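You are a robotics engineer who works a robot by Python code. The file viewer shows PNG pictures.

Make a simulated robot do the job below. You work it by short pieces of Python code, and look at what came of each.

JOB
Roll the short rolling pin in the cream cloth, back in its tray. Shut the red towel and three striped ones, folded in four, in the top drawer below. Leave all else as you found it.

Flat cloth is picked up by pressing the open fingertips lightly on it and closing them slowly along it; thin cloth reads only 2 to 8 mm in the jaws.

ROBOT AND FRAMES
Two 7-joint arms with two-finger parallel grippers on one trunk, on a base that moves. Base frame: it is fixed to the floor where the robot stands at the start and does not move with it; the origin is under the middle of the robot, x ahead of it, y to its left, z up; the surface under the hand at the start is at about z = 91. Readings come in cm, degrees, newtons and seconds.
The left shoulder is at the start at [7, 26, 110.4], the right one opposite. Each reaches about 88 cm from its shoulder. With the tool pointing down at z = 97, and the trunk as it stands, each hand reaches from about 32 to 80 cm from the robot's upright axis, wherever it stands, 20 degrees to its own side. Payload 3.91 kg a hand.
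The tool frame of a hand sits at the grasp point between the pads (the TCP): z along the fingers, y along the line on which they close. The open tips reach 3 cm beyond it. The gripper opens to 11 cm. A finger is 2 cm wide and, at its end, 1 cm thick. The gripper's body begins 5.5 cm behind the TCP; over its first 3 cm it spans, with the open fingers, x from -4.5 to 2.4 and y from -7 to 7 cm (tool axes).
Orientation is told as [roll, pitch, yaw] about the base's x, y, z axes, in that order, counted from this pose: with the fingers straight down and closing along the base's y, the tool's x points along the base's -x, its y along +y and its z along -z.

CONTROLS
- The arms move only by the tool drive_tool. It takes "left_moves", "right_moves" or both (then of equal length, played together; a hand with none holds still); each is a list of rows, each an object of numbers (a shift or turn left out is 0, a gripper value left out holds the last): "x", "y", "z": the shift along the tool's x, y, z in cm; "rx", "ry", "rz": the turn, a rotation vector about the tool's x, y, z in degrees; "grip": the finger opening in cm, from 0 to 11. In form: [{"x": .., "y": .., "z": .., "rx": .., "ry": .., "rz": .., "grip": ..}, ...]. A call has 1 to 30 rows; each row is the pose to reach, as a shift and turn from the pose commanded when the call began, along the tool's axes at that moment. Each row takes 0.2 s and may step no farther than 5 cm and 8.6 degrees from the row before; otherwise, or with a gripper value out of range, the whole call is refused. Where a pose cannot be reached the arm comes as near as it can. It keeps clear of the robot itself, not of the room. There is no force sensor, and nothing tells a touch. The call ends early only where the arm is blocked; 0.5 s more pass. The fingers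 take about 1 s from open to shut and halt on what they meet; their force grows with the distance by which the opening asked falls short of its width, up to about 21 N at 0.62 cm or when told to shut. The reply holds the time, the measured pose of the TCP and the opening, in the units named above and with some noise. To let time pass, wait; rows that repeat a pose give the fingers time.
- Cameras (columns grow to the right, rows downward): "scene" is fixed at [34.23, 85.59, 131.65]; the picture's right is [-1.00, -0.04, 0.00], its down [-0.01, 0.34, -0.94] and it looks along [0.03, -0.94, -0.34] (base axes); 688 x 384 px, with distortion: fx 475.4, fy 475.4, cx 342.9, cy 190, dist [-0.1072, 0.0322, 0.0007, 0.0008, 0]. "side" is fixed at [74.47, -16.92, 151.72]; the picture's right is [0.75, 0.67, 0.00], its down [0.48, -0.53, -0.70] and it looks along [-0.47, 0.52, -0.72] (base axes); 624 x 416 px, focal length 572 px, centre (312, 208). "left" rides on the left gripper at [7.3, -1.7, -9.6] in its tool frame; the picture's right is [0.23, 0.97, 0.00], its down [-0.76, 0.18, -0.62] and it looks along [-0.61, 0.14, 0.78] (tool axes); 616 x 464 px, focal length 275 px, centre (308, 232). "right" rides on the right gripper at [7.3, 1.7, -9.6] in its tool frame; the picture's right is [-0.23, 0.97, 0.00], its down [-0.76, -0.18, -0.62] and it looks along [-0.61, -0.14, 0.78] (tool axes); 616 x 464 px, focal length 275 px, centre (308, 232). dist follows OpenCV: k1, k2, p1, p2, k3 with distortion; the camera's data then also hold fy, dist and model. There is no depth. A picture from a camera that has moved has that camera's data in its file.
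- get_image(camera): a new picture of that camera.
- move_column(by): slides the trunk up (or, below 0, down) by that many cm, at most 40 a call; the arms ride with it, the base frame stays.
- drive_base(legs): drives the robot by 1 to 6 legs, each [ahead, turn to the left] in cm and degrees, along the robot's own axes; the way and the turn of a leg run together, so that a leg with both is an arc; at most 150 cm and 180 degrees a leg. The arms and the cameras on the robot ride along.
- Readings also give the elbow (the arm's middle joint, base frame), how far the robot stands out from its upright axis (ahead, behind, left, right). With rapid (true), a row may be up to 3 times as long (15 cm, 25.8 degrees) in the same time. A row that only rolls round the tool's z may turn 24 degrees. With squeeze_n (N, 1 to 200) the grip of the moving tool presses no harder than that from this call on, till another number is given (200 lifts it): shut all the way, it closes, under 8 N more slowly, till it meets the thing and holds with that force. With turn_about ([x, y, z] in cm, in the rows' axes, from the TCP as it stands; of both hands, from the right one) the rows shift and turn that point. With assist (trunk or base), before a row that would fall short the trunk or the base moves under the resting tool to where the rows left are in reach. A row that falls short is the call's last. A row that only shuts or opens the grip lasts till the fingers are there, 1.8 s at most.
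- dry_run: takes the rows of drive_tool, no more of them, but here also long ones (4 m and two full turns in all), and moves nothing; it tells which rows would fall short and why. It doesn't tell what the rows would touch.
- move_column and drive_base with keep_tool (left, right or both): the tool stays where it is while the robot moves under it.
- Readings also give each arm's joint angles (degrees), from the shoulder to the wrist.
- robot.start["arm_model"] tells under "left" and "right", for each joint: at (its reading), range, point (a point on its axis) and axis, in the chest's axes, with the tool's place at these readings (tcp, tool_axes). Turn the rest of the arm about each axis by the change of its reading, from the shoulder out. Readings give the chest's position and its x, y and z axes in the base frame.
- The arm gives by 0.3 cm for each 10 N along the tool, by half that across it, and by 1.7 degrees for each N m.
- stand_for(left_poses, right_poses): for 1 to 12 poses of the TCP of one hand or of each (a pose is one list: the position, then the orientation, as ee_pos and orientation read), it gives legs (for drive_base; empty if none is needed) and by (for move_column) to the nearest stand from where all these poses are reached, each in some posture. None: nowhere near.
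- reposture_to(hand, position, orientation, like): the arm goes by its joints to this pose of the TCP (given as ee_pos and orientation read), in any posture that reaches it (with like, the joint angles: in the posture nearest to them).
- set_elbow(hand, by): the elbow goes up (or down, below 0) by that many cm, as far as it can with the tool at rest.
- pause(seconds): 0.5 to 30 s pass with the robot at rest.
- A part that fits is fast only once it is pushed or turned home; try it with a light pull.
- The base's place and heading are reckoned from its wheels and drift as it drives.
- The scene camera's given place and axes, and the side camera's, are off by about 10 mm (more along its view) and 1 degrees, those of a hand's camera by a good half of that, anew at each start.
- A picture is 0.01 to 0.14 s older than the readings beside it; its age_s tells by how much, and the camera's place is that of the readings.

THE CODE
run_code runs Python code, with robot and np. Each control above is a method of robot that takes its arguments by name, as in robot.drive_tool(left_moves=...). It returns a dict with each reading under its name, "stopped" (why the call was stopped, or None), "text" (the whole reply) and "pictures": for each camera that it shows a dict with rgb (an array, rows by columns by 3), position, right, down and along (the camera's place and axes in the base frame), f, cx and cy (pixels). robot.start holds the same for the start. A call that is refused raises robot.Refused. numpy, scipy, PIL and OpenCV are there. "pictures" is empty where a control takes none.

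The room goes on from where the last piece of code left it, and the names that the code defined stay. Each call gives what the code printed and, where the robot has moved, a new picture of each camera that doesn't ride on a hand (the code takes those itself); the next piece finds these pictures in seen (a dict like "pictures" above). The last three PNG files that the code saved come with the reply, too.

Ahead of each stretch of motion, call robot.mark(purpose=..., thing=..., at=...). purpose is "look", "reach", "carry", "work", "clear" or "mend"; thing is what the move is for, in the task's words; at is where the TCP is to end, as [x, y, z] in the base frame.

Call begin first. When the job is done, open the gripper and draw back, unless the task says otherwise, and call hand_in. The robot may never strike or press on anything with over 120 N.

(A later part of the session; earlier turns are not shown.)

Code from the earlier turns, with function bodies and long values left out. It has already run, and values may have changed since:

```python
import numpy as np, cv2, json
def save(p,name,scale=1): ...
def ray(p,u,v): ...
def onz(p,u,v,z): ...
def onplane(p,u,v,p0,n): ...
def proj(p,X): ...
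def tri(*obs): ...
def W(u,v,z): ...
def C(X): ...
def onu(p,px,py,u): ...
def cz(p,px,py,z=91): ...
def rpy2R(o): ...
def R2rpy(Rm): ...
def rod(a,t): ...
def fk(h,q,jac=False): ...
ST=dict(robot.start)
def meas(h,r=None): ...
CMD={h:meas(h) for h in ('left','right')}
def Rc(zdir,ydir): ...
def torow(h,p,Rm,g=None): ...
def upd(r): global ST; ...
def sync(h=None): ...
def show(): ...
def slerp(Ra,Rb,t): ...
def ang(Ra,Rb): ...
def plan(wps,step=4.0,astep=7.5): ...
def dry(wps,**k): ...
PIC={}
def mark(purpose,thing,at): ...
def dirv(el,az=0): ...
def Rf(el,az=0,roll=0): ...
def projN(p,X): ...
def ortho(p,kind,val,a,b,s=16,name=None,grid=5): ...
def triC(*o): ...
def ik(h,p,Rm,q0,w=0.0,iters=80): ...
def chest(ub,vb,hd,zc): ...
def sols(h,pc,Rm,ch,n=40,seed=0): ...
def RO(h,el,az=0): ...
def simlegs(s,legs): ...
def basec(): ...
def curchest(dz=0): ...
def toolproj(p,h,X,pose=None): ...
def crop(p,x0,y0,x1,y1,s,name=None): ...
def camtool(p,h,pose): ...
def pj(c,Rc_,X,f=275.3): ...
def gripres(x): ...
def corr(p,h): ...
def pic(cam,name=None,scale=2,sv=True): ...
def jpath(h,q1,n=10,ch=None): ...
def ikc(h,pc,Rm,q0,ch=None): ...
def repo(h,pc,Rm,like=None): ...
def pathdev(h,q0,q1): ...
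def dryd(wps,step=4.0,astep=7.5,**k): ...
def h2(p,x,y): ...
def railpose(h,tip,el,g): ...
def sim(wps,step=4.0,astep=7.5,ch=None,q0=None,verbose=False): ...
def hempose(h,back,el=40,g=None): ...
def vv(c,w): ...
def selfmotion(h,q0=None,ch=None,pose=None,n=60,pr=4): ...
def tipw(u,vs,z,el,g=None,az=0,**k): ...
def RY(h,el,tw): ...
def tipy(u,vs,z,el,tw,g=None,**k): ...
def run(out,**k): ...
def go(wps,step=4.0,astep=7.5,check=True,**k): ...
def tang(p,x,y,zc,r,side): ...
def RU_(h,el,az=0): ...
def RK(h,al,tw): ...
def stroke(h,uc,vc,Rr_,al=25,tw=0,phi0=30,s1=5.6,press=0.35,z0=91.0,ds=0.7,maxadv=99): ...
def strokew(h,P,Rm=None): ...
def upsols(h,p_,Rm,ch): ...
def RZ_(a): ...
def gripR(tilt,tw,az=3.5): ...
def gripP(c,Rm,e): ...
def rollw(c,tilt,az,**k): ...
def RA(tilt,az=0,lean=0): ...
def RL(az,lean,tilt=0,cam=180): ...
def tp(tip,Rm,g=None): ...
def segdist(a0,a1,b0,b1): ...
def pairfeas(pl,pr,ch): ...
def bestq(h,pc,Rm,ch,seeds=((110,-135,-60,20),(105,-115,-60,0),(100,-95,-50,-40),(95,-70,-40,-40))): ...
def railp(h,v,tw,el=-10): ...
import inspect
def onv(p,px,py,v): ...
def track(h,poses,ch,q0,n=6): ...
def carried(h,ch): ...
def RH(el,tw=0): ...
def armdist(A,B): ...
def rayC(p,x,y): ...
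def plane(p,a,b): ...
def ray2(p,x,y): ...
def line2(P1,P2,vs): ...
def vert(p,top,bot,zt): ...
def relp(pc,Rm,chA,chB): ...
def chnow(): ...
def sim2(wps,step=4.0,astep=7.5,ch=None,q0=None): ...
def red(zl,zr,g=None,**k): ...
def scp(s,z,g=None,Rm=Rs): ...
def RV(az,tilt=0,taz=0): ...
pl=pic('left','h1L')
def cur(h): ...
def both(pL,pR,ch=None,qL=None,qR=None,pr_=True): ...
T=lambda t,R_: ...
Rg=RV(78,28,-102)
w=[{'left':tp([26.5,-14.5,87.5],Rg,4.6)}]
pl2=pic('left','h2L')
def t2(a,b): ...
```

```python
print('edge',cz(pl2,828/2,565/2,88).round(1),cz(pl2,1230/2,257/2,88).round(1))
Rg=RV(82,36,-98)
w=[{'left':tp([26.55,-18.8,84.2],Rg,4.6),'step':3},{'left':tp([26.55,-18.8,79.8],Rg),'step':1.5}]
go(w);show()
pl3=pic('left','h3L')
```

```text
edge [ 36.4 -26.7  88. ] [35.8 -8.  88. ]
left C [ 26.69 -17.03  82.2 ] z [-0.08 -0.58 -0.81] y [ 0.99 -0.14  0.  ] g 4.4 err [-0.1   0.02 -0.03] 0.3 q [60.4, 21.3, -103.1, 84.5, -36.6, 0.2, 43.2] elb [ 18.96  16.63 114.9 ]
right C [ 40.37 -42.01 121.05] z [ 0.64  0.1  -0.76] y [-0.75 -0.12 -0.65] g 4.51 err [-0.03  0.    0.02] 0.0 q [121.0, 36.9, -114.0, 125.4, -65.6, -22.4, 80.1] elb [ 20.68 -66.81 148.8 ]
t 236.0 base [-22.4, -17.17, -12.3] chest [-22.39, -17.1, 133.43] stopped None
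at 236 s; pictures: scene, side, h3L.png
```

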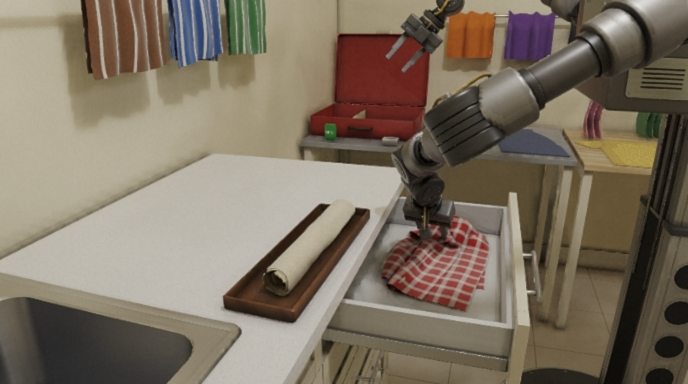

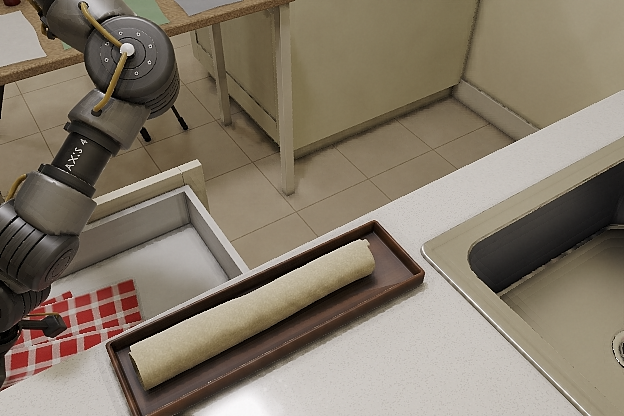

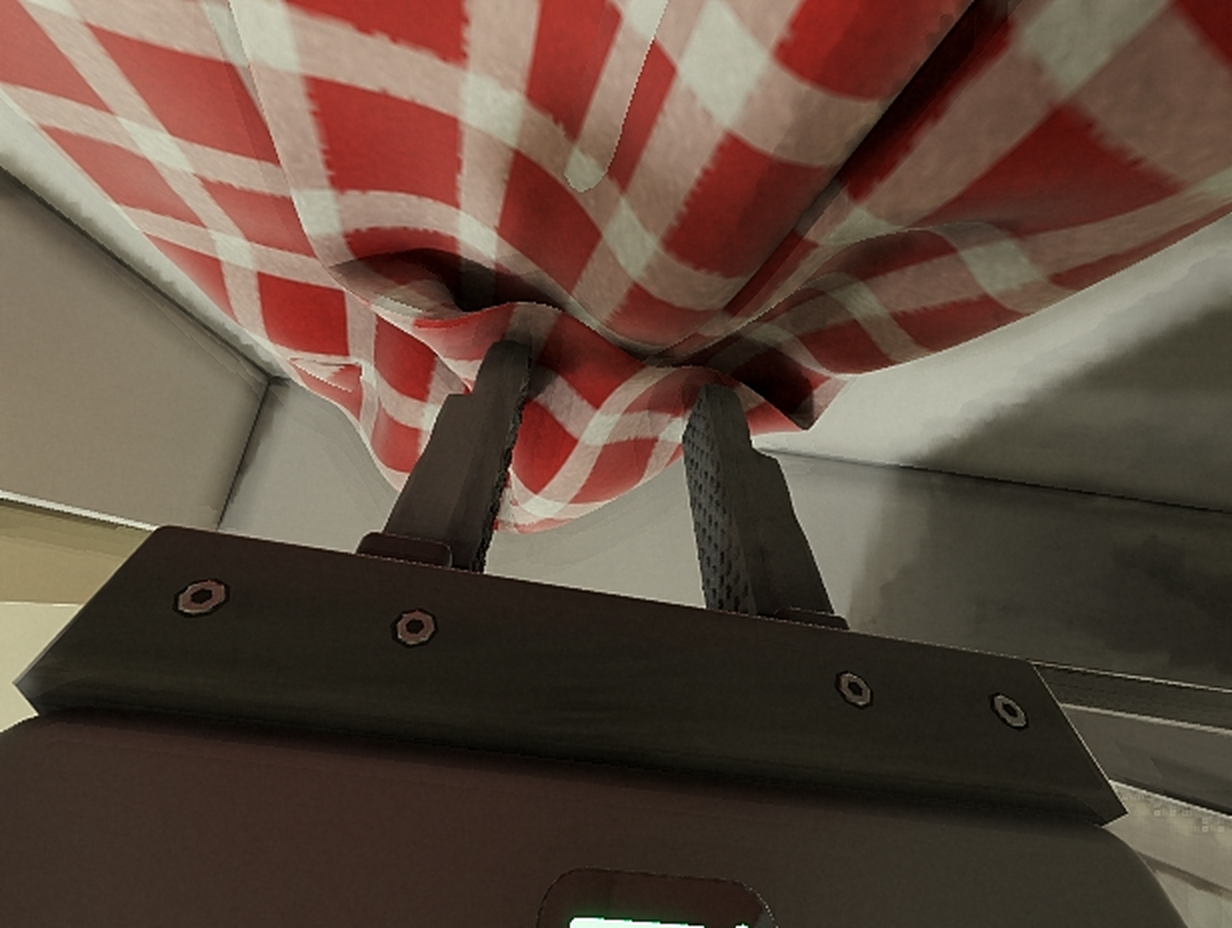

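```python
go([{'left':tp([26.8,-19.3,78.9],Rg),'step':0.5}]);print(C(meas('left')[0]-CMD['left'][0]))
pl3=pic('left','h4L')
go([{'left':tp([26.8,-19.3,78.9],Rg,0.8),'n':7},{'left':tp([26.8,-19.3,79.1],Rg,0.0),'n':1}]);show()
pl3=pic('left','h5L')
```

```text
[-0.08  0.01  0.  ]
left C [ 26.97 -17.54  81.56] z [-0.08 -0.58 -0.81] y [ 0.99 -0.14 -0.  ] g 0.81 err [-0.08  0.01  0.03] 0.1 q [59.8, 20.2, -103.0, 82.3, -36.3, 1.1, 42.3] elb [ 19.05  15.93 114.4 ]
right C [ 40.37 -42.02 121.05] z [ 0.64  0.1  -0.76] y [-0.75 -0.12 -0.65] g 4.51 err [-0.04 -0.01  0.02] 0.0 q [121.0, 36.9, -114.0, 125.4, -65.6, -22.4, 80.1] elb [ 20.68 -66.81 148.8 ]
t 240.6 base [-22.4, -17.17, -12.3] chest [-22.4, -17.11, 133.42] stopped None
at 241 s; pictures: scene, side, h4L.png, h5L.png
```

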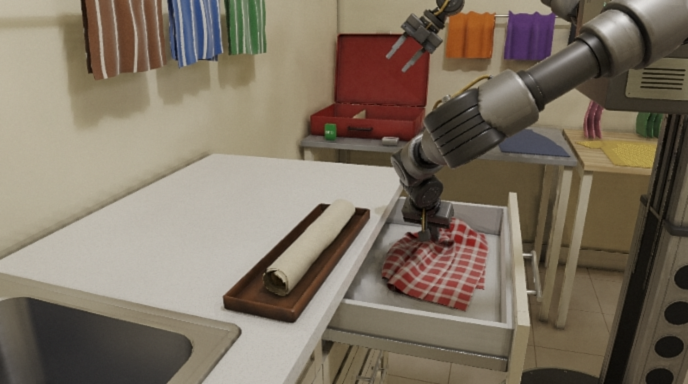

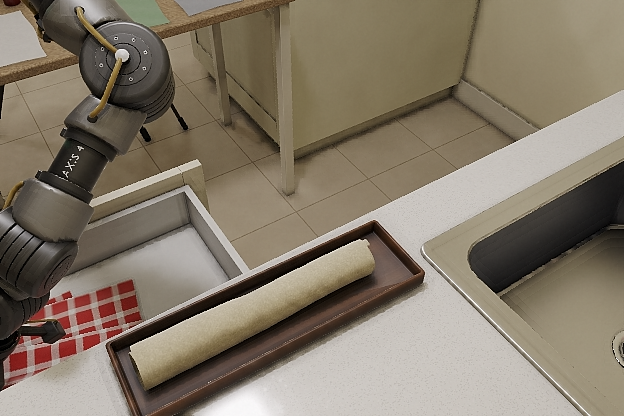

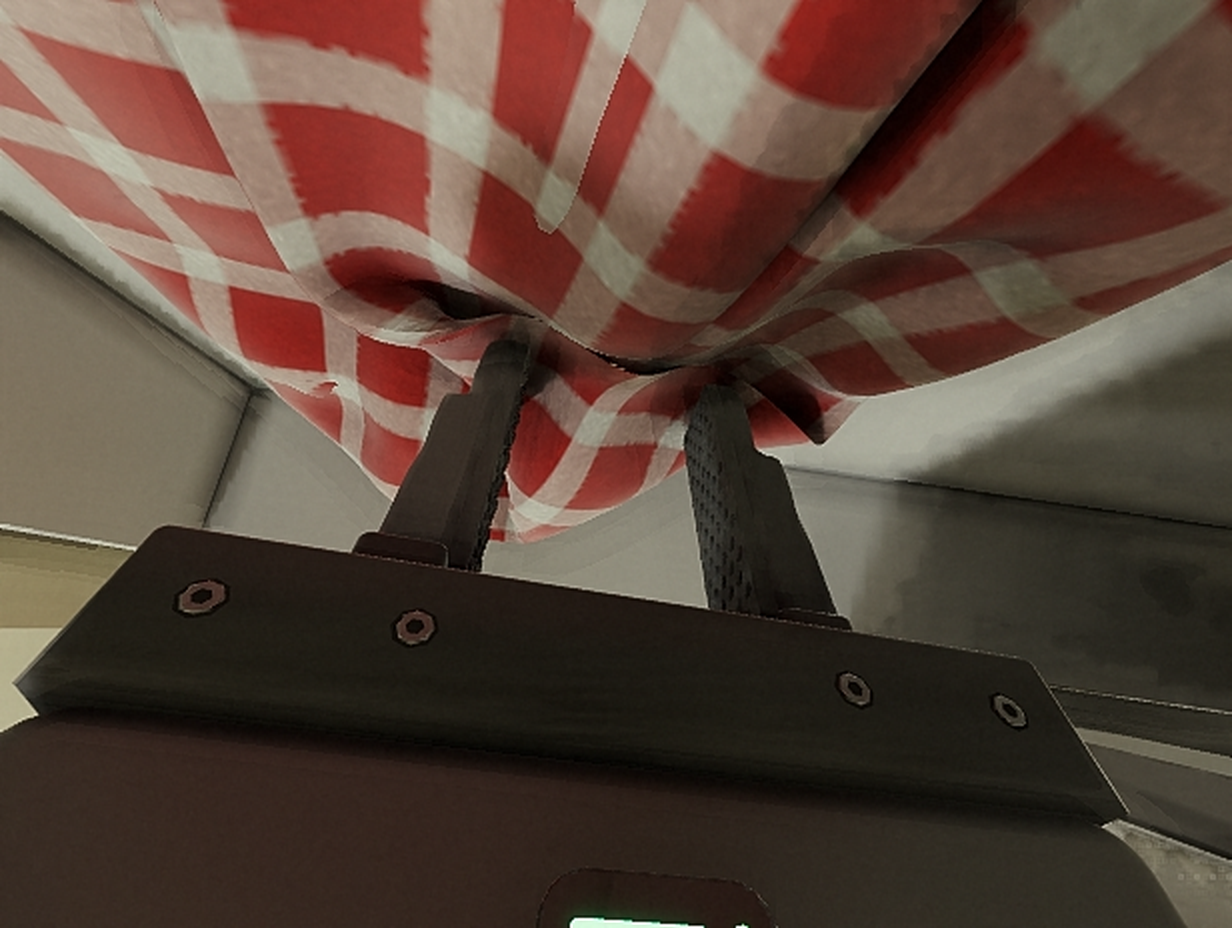

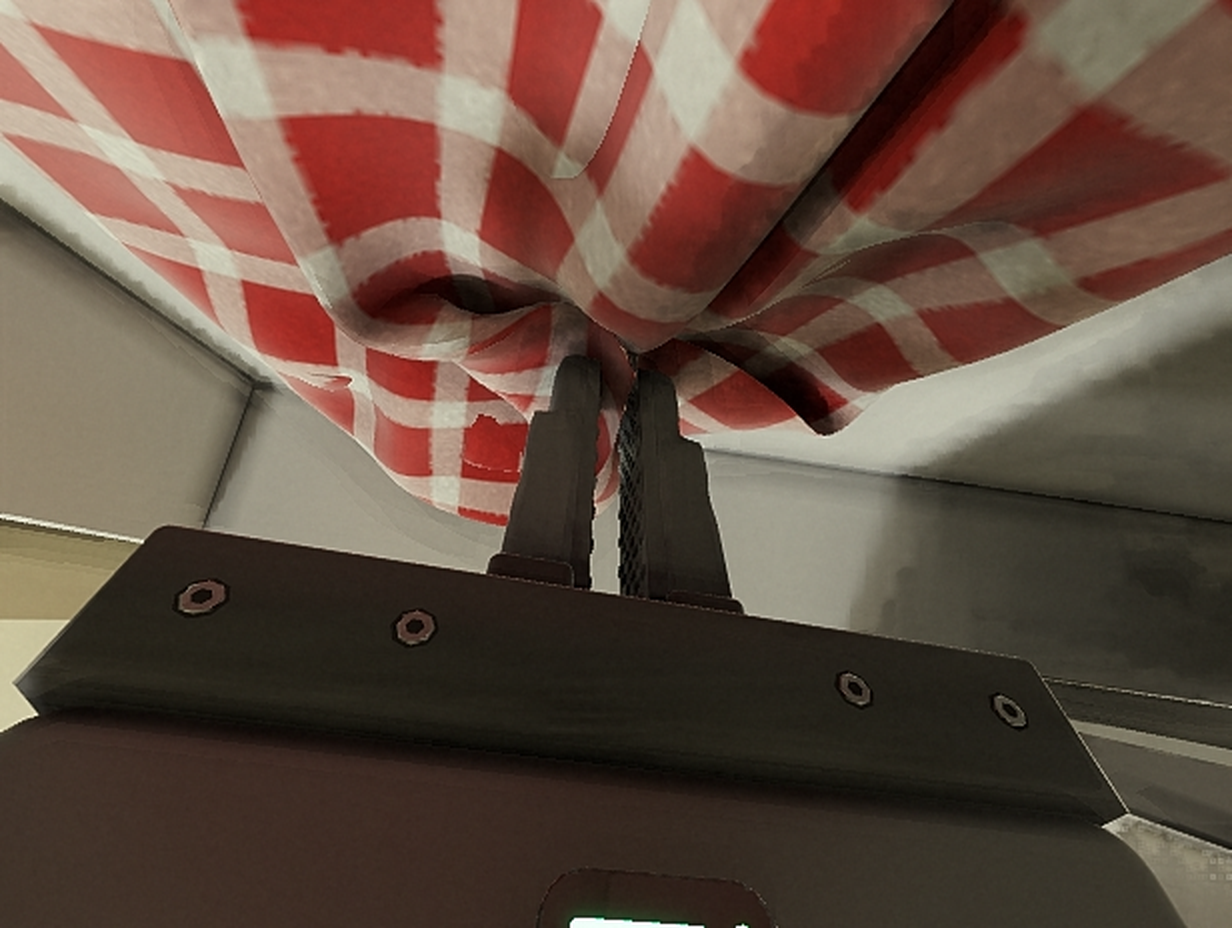

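```python
r=upd(robot.drive_tool(left_moves=[{'grip':0}]));print(ST['left_gripper_width'])
pl3=pic('left','h6L');crop(pl3,230,120,400,280,6,'k1')
```

```text
0.81
at 241 s; pictures: scene, side, h6L.png, k1.png
```

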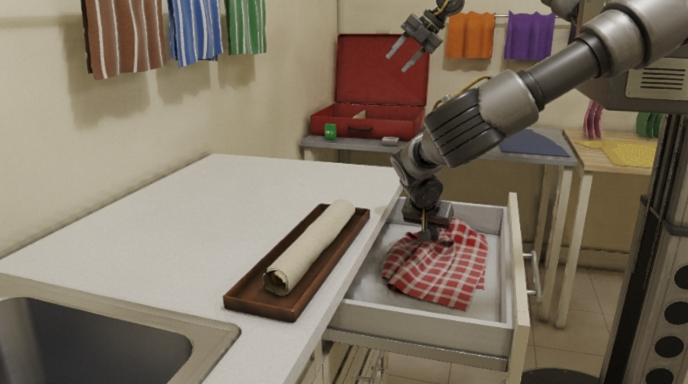

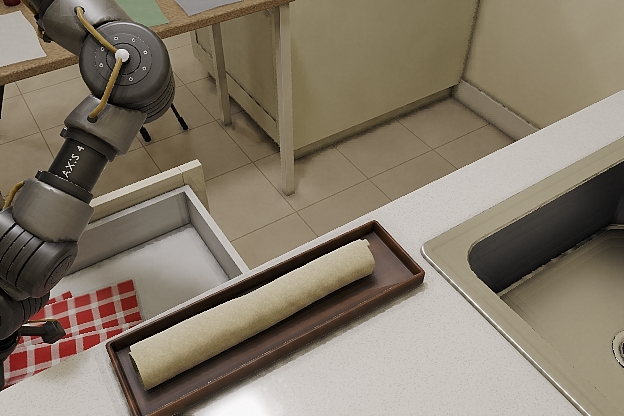

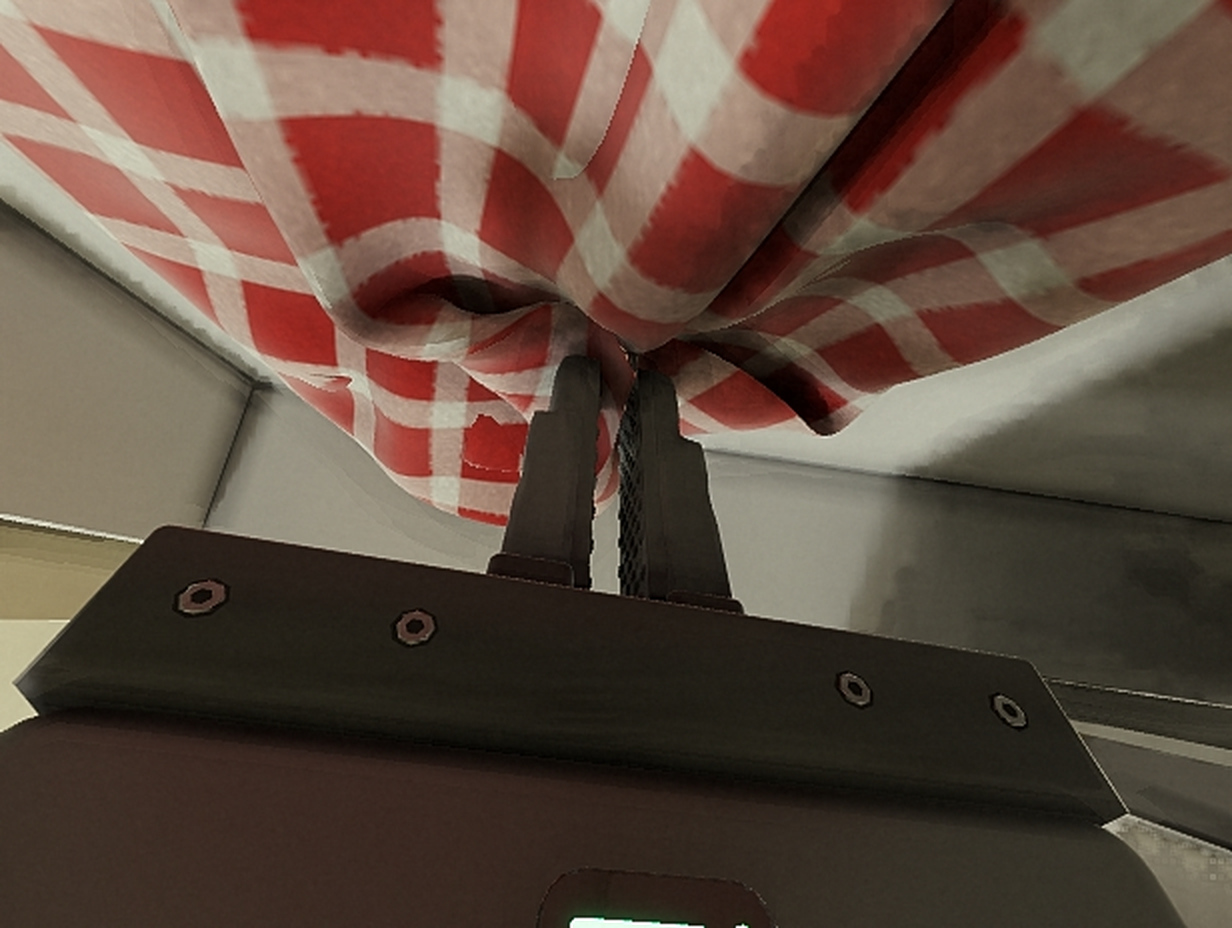

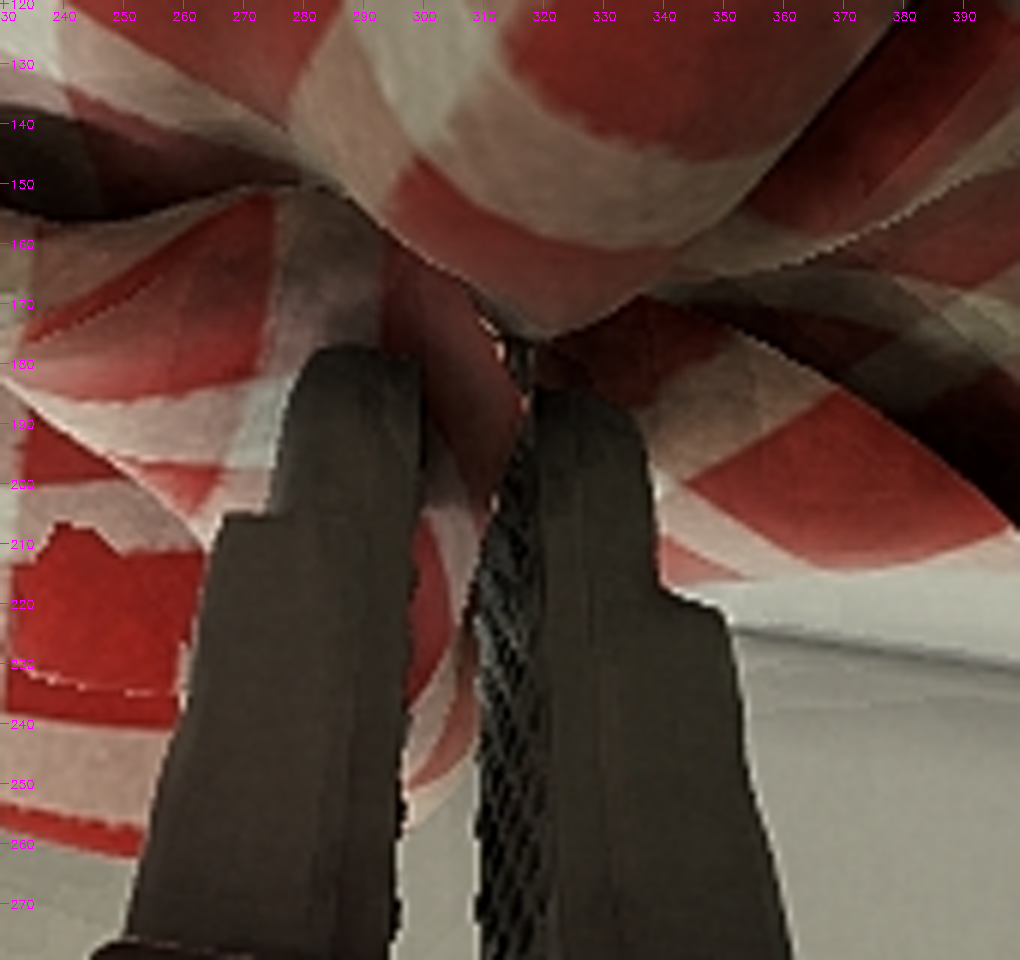

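```python
go([{'left':tp([26.5,-19,88],RV(70,30,-95)),'step':2.5}]);show()
pl3=pic('left','h7L');crop(pic('scene','s7',sv=False),340,150,520,330,5,'c1')
```

```text
left C [ 26.63 -17.52  90.64] z [-0.05 -0.5  -0.87] y [ 0.94 -0.31  0.13] g 0.33 err [-0.   -0.01  0.04] 0.2 q [71.4, 21.8, -103.3, 99.4, -44.9, -7.1, 46.5] elb [ 21.84  17.11 121.1 ]
right C [ 40.37 -42.06 121.04] z [ 0.64  0.1  -0.76] y [-0.75 -0.12 -0.65] g 4.51 err [-0.04 -0.05  0.01] 0.0 q [121.1, 36.9, -113.9, 125.4, -65.6, -22.3, 80.1] elb [ 20.59 -66.83 148.8 ]
t 242.3 base [-22.4, -17.17, -12.3] chest [-22.41, -17.15, 133.34] stopped None
at 242 s; pictures: scene, side, h7L.png, c1.png
```

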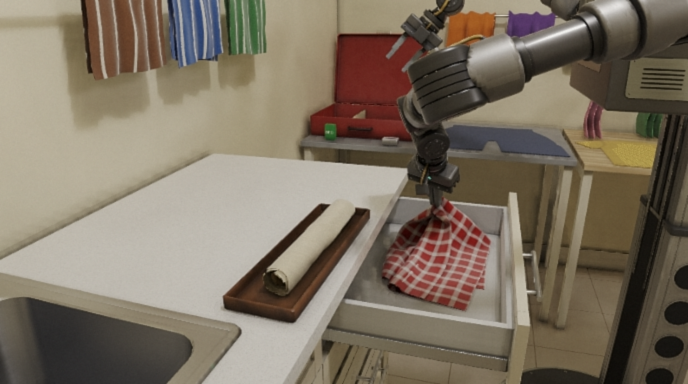

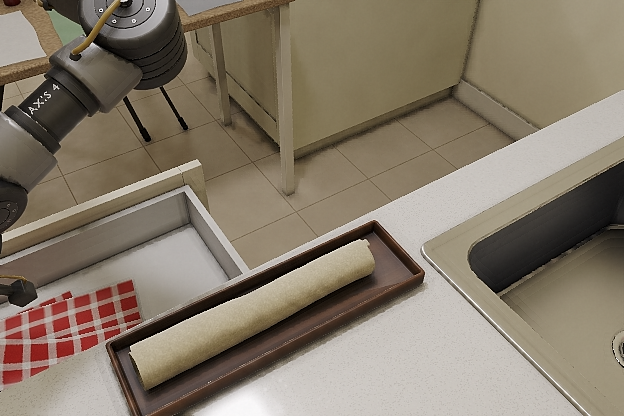

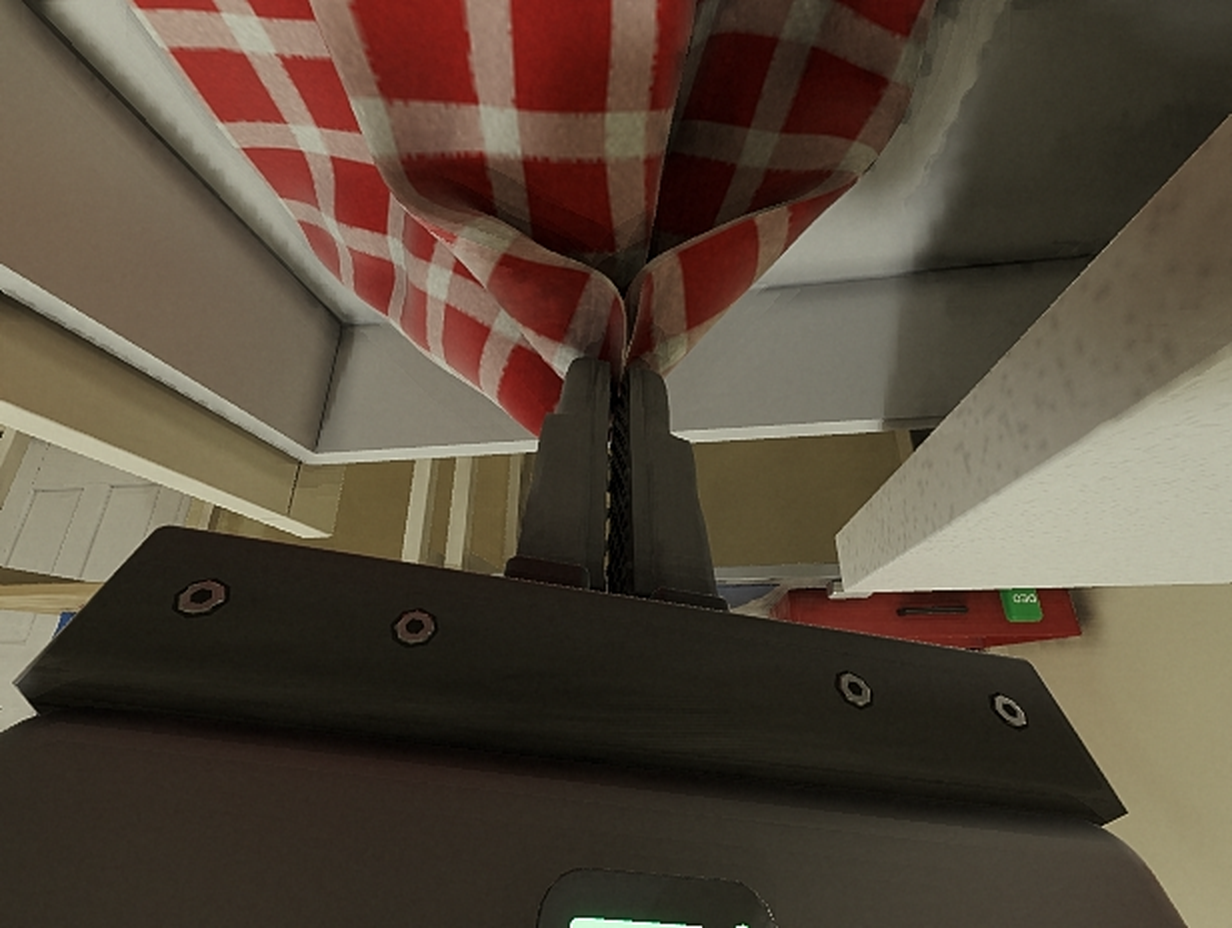

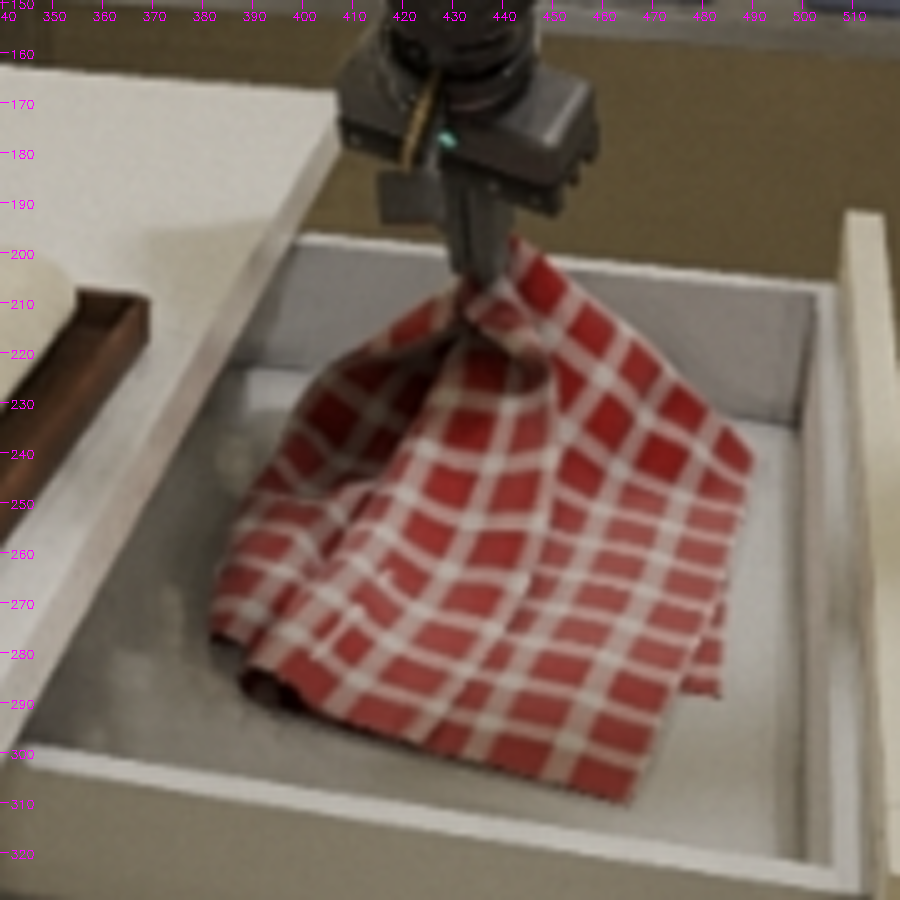

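```python
psi=-100;e_=dirv(0,psi);sp=np.array([25,-6,122.])
Rs2=RV(psi,8,-70)
w=[{'left':tp([25.5,-12,104],RV(60,15,-90))},{'left':tp([24.5,-8,117],RV(20,10,-80))},{'left':tp(sp,RV(-40,8,-70))},{'left':tp(sp,Rs2)}]
sim2(w)
mark('mend','red towel',sp)
go(w);show()
pl3=pic('left','i1L');crop(pic('scene','s7',sv=False),340,40,540,330,3,'c1')
```

```text
left n 28 err 0.0 margin 9 minz elb 124 w5 117 end [123  29 -96 124 -74  26 -94] elb [ 17.  21. 152.]
right n 28 err 0.0 margin 18 minz elb 149 w5 143 end [ 121   37 -114  125  -66  -22   80] elb [ 21. -67. 149.]
arm dist [38, 37, 37, 37, 37, 37, 37, 37, 37, 37, 38, 38, 38, 38, 38, 38, 38, 38, 39, 39, 39, 39, 39, 39, 39, 39, 39, 39]
left C [ 24.86  -5.62 124.97] z [ 0.04 -0.13 -0.99] y [-0.98  0.17 -0.06] g 0.3 err [-0.   -0.01 -0.  ] 0.4 q [125.5, 28.5, -100.5, 123.7, -69.9, 26.6, -93.8] elb [ 16.02  20.91 153.1 ]
right C [ 40.37 -42.01 121.05] z [ 0.64  0.1  -0.76] y [-0.75 -0.12 -0.65] g 4.51 err [-0.03  0.    0.02] 0.0 q [121.0, 36.9, -114.0, 125.4, -65.6, -22.4, 80.1] elb [ 20.59 -66.83 148.8 ]
t 248.5 base [-22.4, -17.17, -12.3] chest [-22.38, -17.1, 133.42] stopped None
at 250 s; pictures: scene, side, i1L.png, c1.png
```

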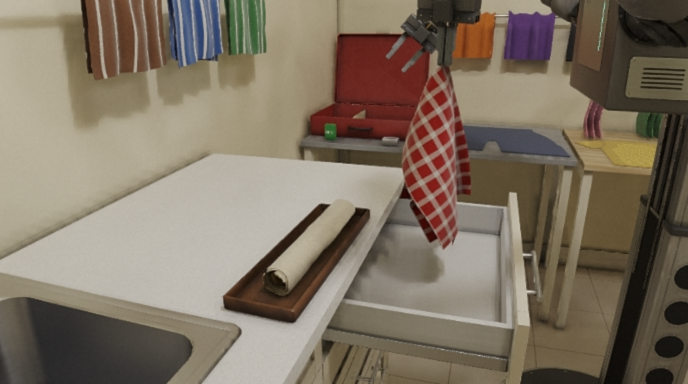

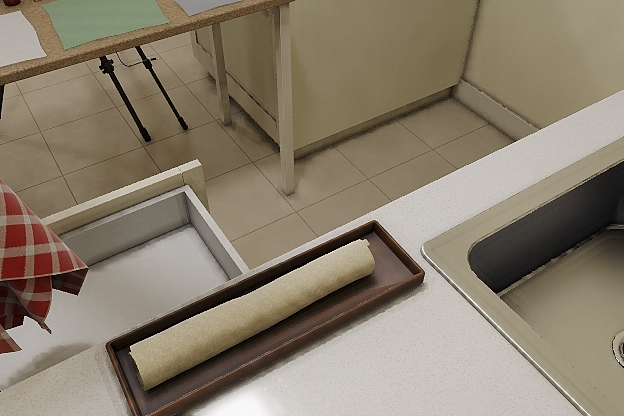

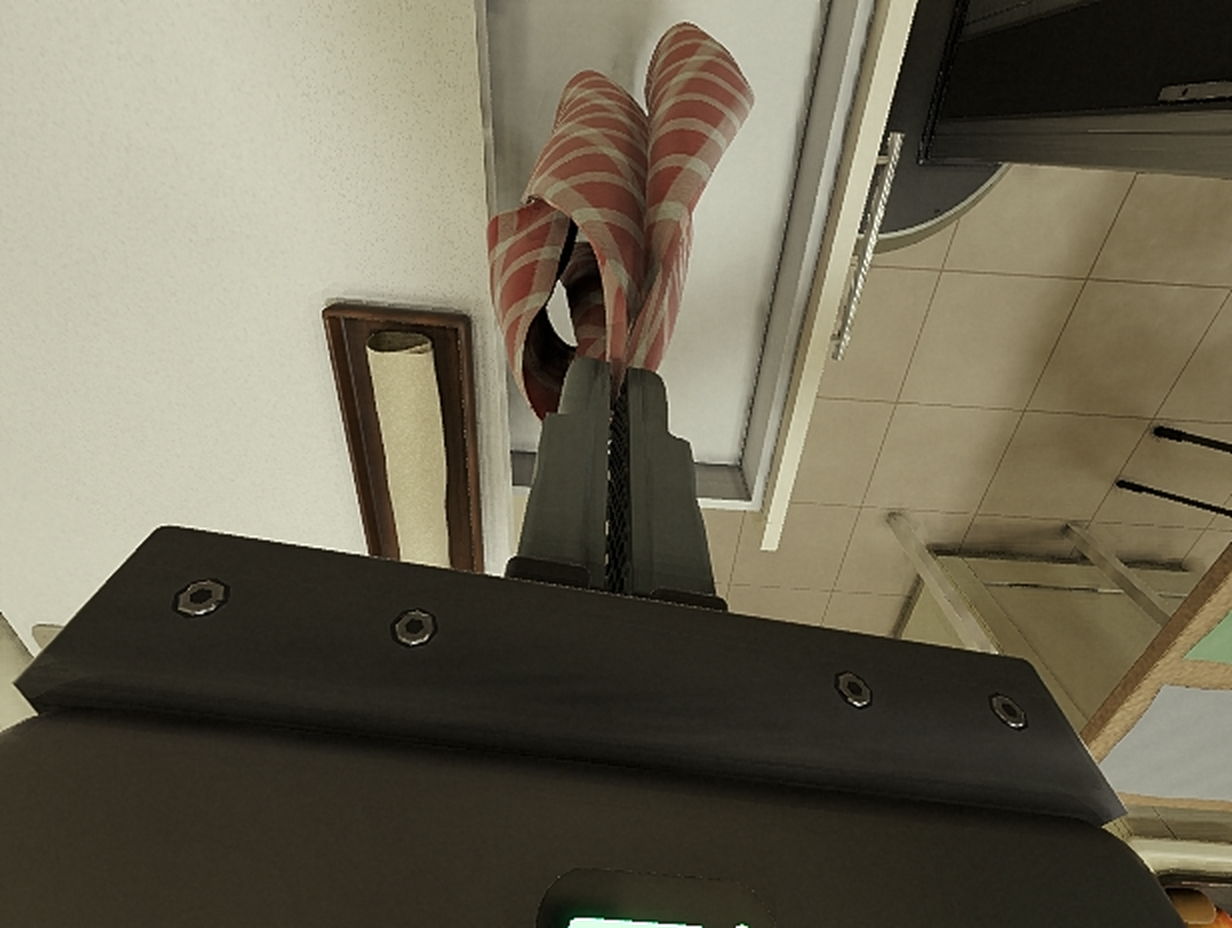

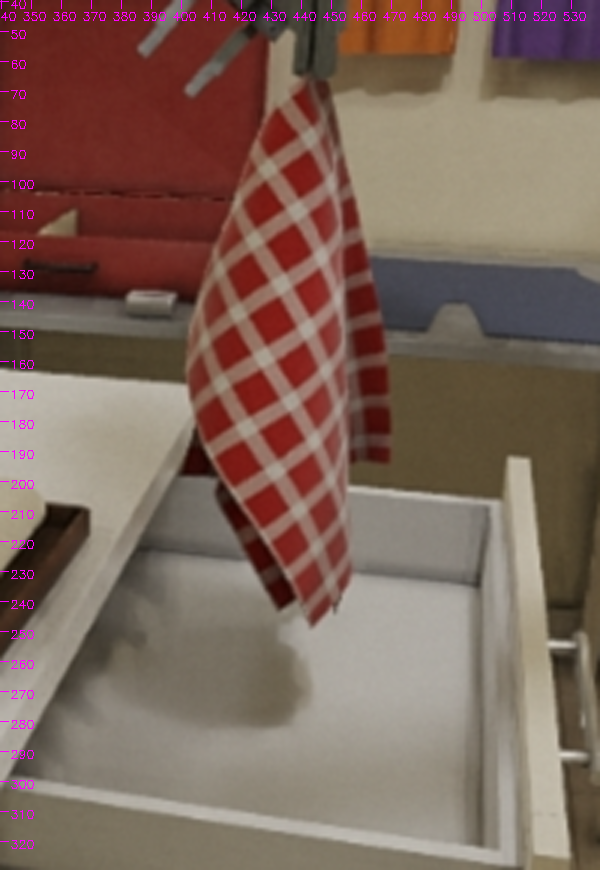

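```python
Rq=RV(82,72,82)
w=[{'right':tp([33,-37,108],slerp(cur('right')[1],Rq,0.55),6)},{'right':tp([24,-28,103],Rq,6)}]
sim2(w);print(dryd(w))
mark('mend','red towel',[24,-18,100])
go(w);show()
pr=pic('right','i2R');pl3=pic('left','i2L')
```

```text
left n 20 err 0.0 margin 14 minz elb 153 w5 150 end [ 126   28 -100  124  -70   27  -94] elb [ 16.  21. 153.]
right n 20 err 0.0 margin 5 minz elb 120 w5 112 end [  57   57  -96  125   -4    2 -126] elb [ 13. -77. 120.]
arm dist [38, 38, 38, 38, 38, 38, 38, 38, 37, 37, 38, 37, 36, 36, 35, 35, 34, 34, 33, 33]
(20, 'every row is in reach')
left C [ 24.82  -5.66 124.99] z [ 0.04 -0.13 -0.99] y [-0.98  0.17 -0.06] g 0.3 err [-0.03 -0.05  0.02] 0.4 q [125.6, 28.4, -100.4, 123.7, -69.9, 26.7, -94.1] elb [ 16.02  20.91 153.1 ]
right C [ 23.48 -30.83 103.96] z [ 0.14  0.94 -0.31] y [ 0.99 -0.14  0.  ] g 5.99 err [-0.12 -0.01  0.03] 0.3 q [57.1, 56.7, -96.3, 125.1, -4.0, 1.8, -126.7] elb [ 12.53 -76.73 120.4 ]
t 256.5 base [-22.4, -17.17, -12.3] chest [-22.4, -17.12, 133.36] stopped None
at 256 s; pictures: scene, side, i2R.png, i2L.png
```

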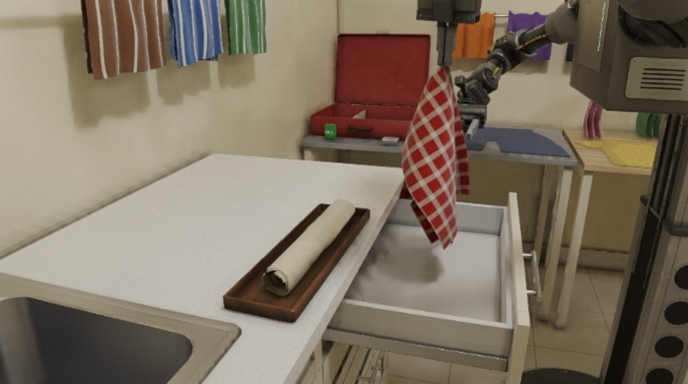

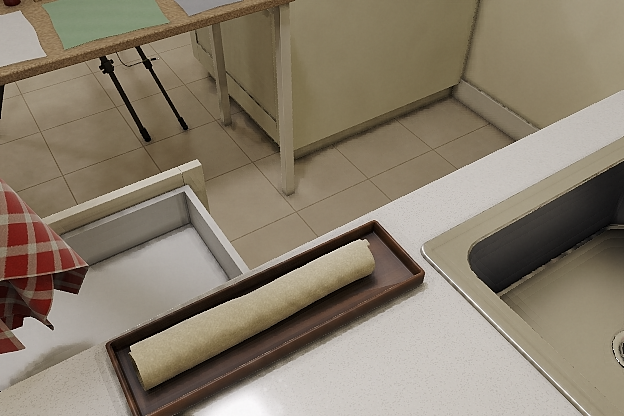

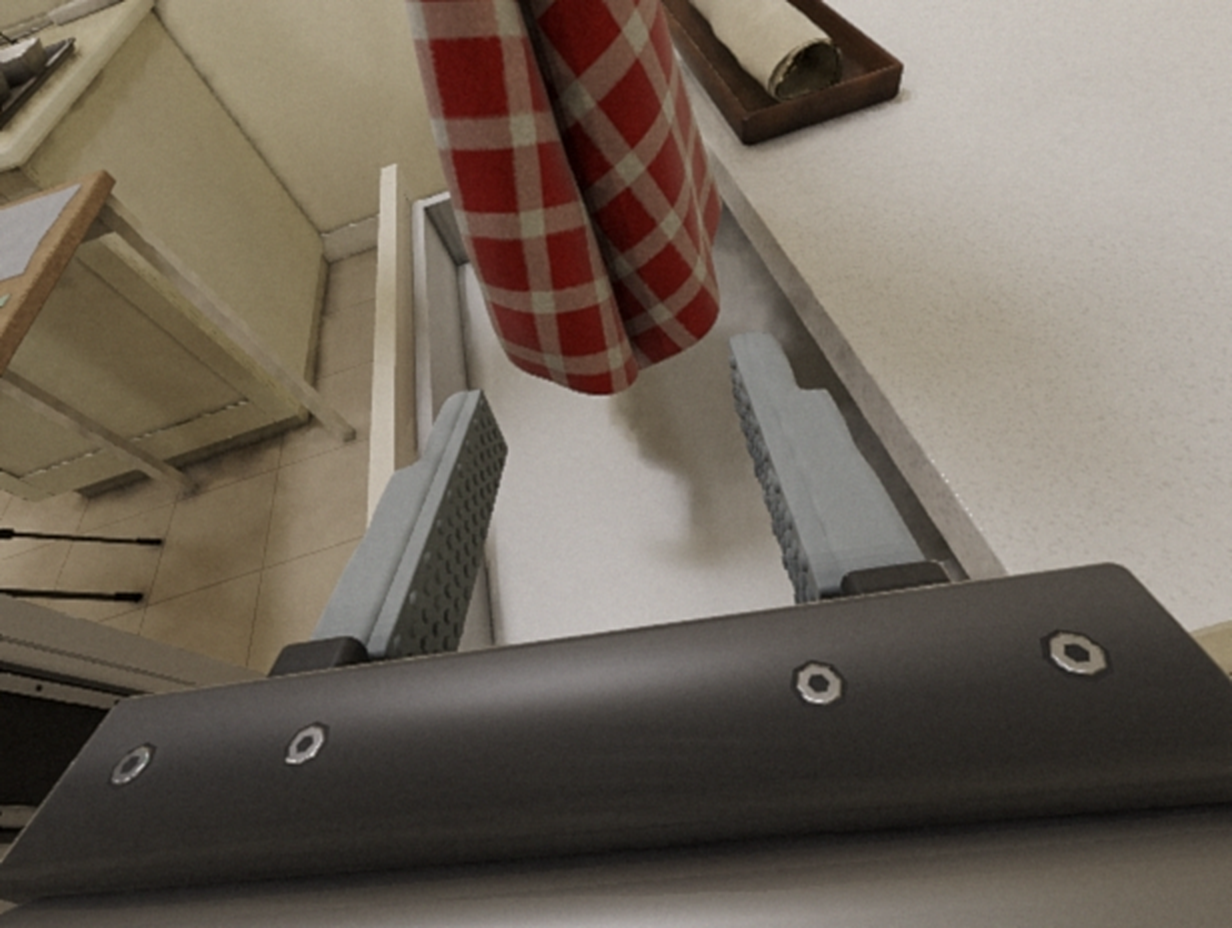

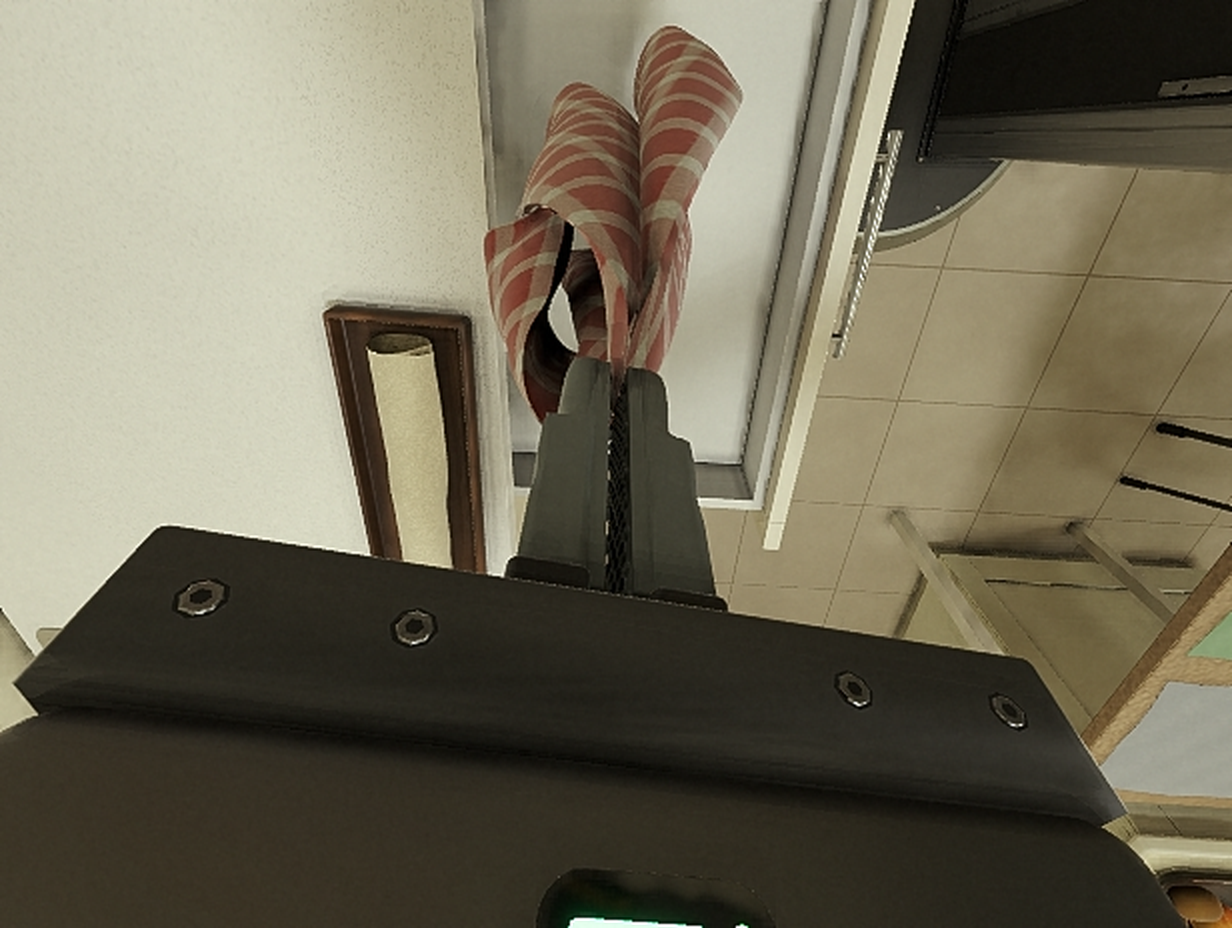

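```python
crop(pl3,235,0,385,205,6,'k1');crop(pr,190,0,380,210,5,'k2');crop(pic('scene','s7',sv=False),390,55,490,260,6,'k3')
```

```text
at 256 s; pictures: k1.png, k2.png, k3.png
```

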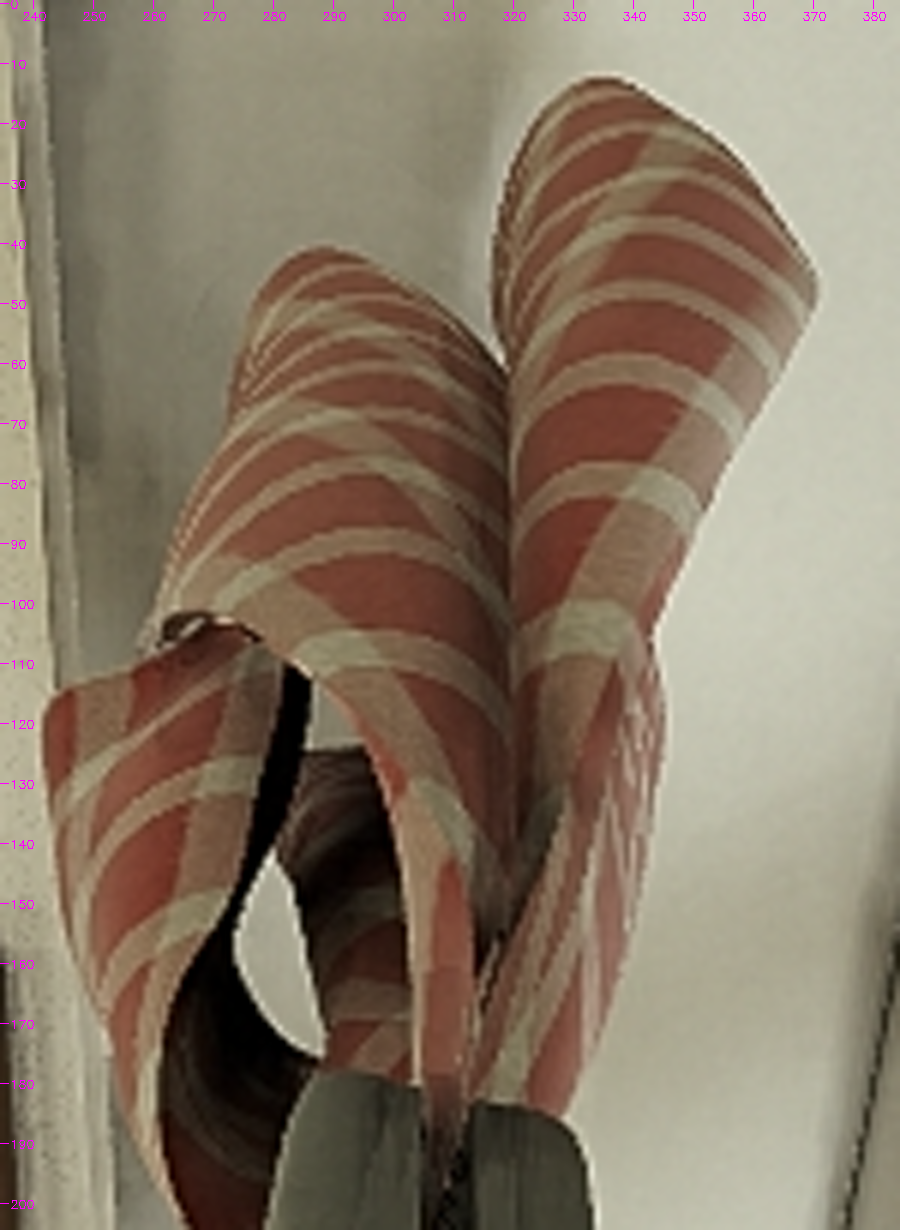

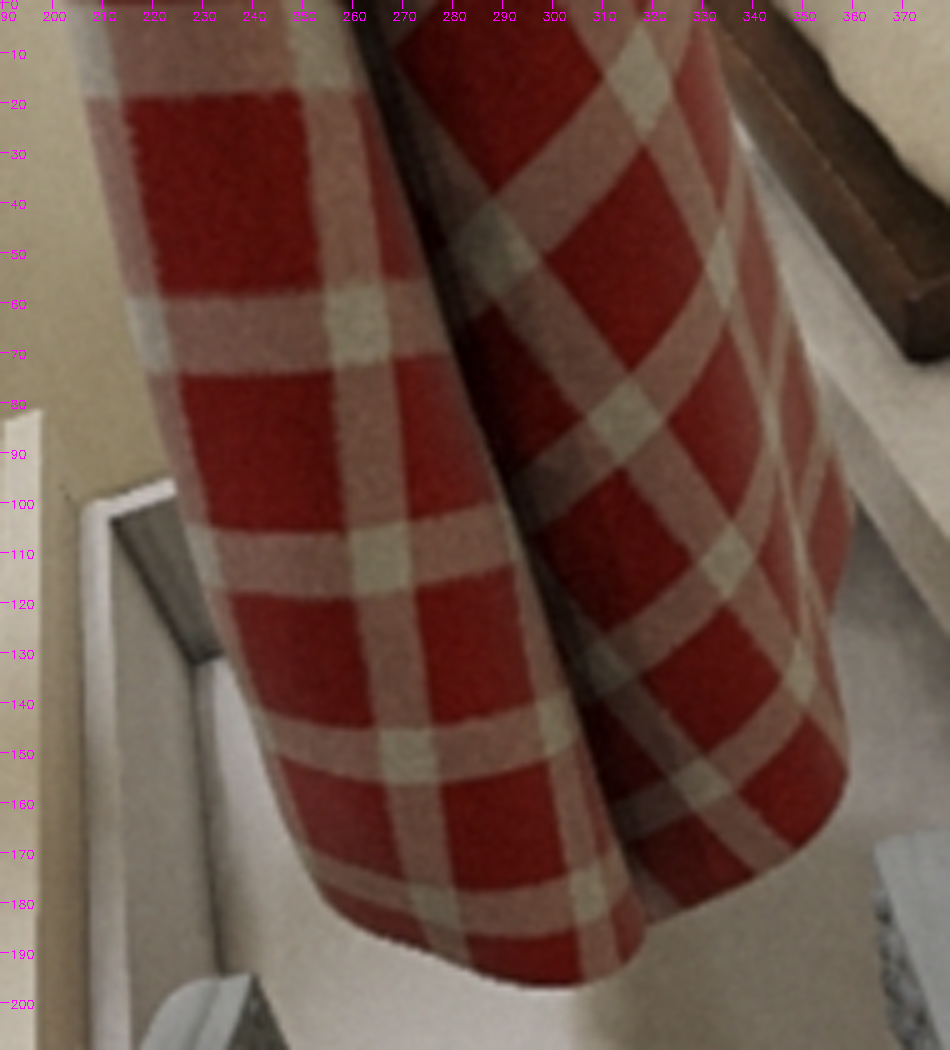

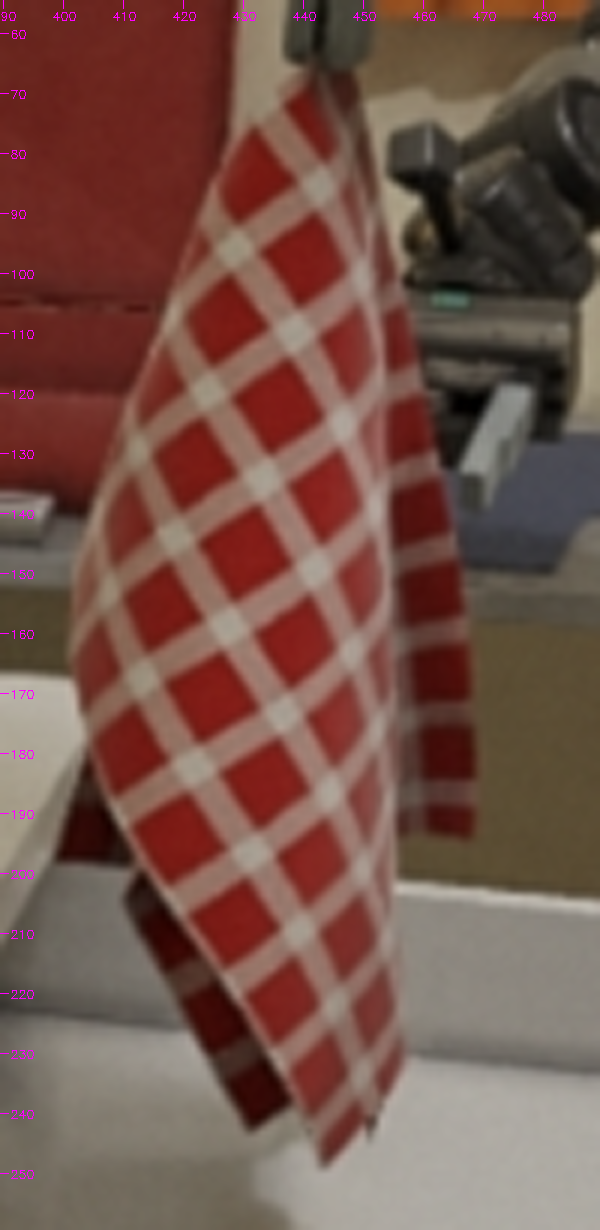

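```python
Rq=RV(84,80,84)
w=[{'left':tp([25,-3,117.5],Rs2),'right':tp([24,-15,114],Rq,5.0)}]
sim2(w)
go(w,step=3);show()
pr=pic('right','i3R');pl3=pic('left','i3L')
```

```text
left n 5 err 0.0 margin 14 minz elb 150 w5 146 end [ 121   33 -104  127  -69   20  -97] elb [ 16.  24. 150.]
right n 5 err 0.0 margin 15 minz elb 120 w5 114 end [  65   39  -90  129   -5  -13 -114] elb [ 21. -68. 120.]
arm dist [29, 26, 23, 20, 16]
left C [ 24.84  -2.59 120.47] z [ 0.04 -0.13 -0.99] y [-0.98  0.17 -0.06] g 0.3 err [-0.02  0.02 -0.  ] 0.3 q [121.4, 32.7, -104.4, 127.2, -68.6, 20.1, -96.7] elb [ 16.23  23.56 150.2 ]
right C [ 23.66 -17.96 114.55] z [ 0.1   0.98 -0.18] y [ 0.99 -0.1  -0.  ] g 5.0 err [-0.03 -0.02  0.03] 0.2 q [64.8, 38.8, -90.5, 128.7, -5.0, -12.5, -114.0] elb [ 21.12 -67.62 120.  ]
t 259.1 base [-22.4, -17.17, -12.3] chest [-22.37, -17.09, 133.43] stopped None
at 261 s; pictures: scene, side, i3R.png, i3L.png
```

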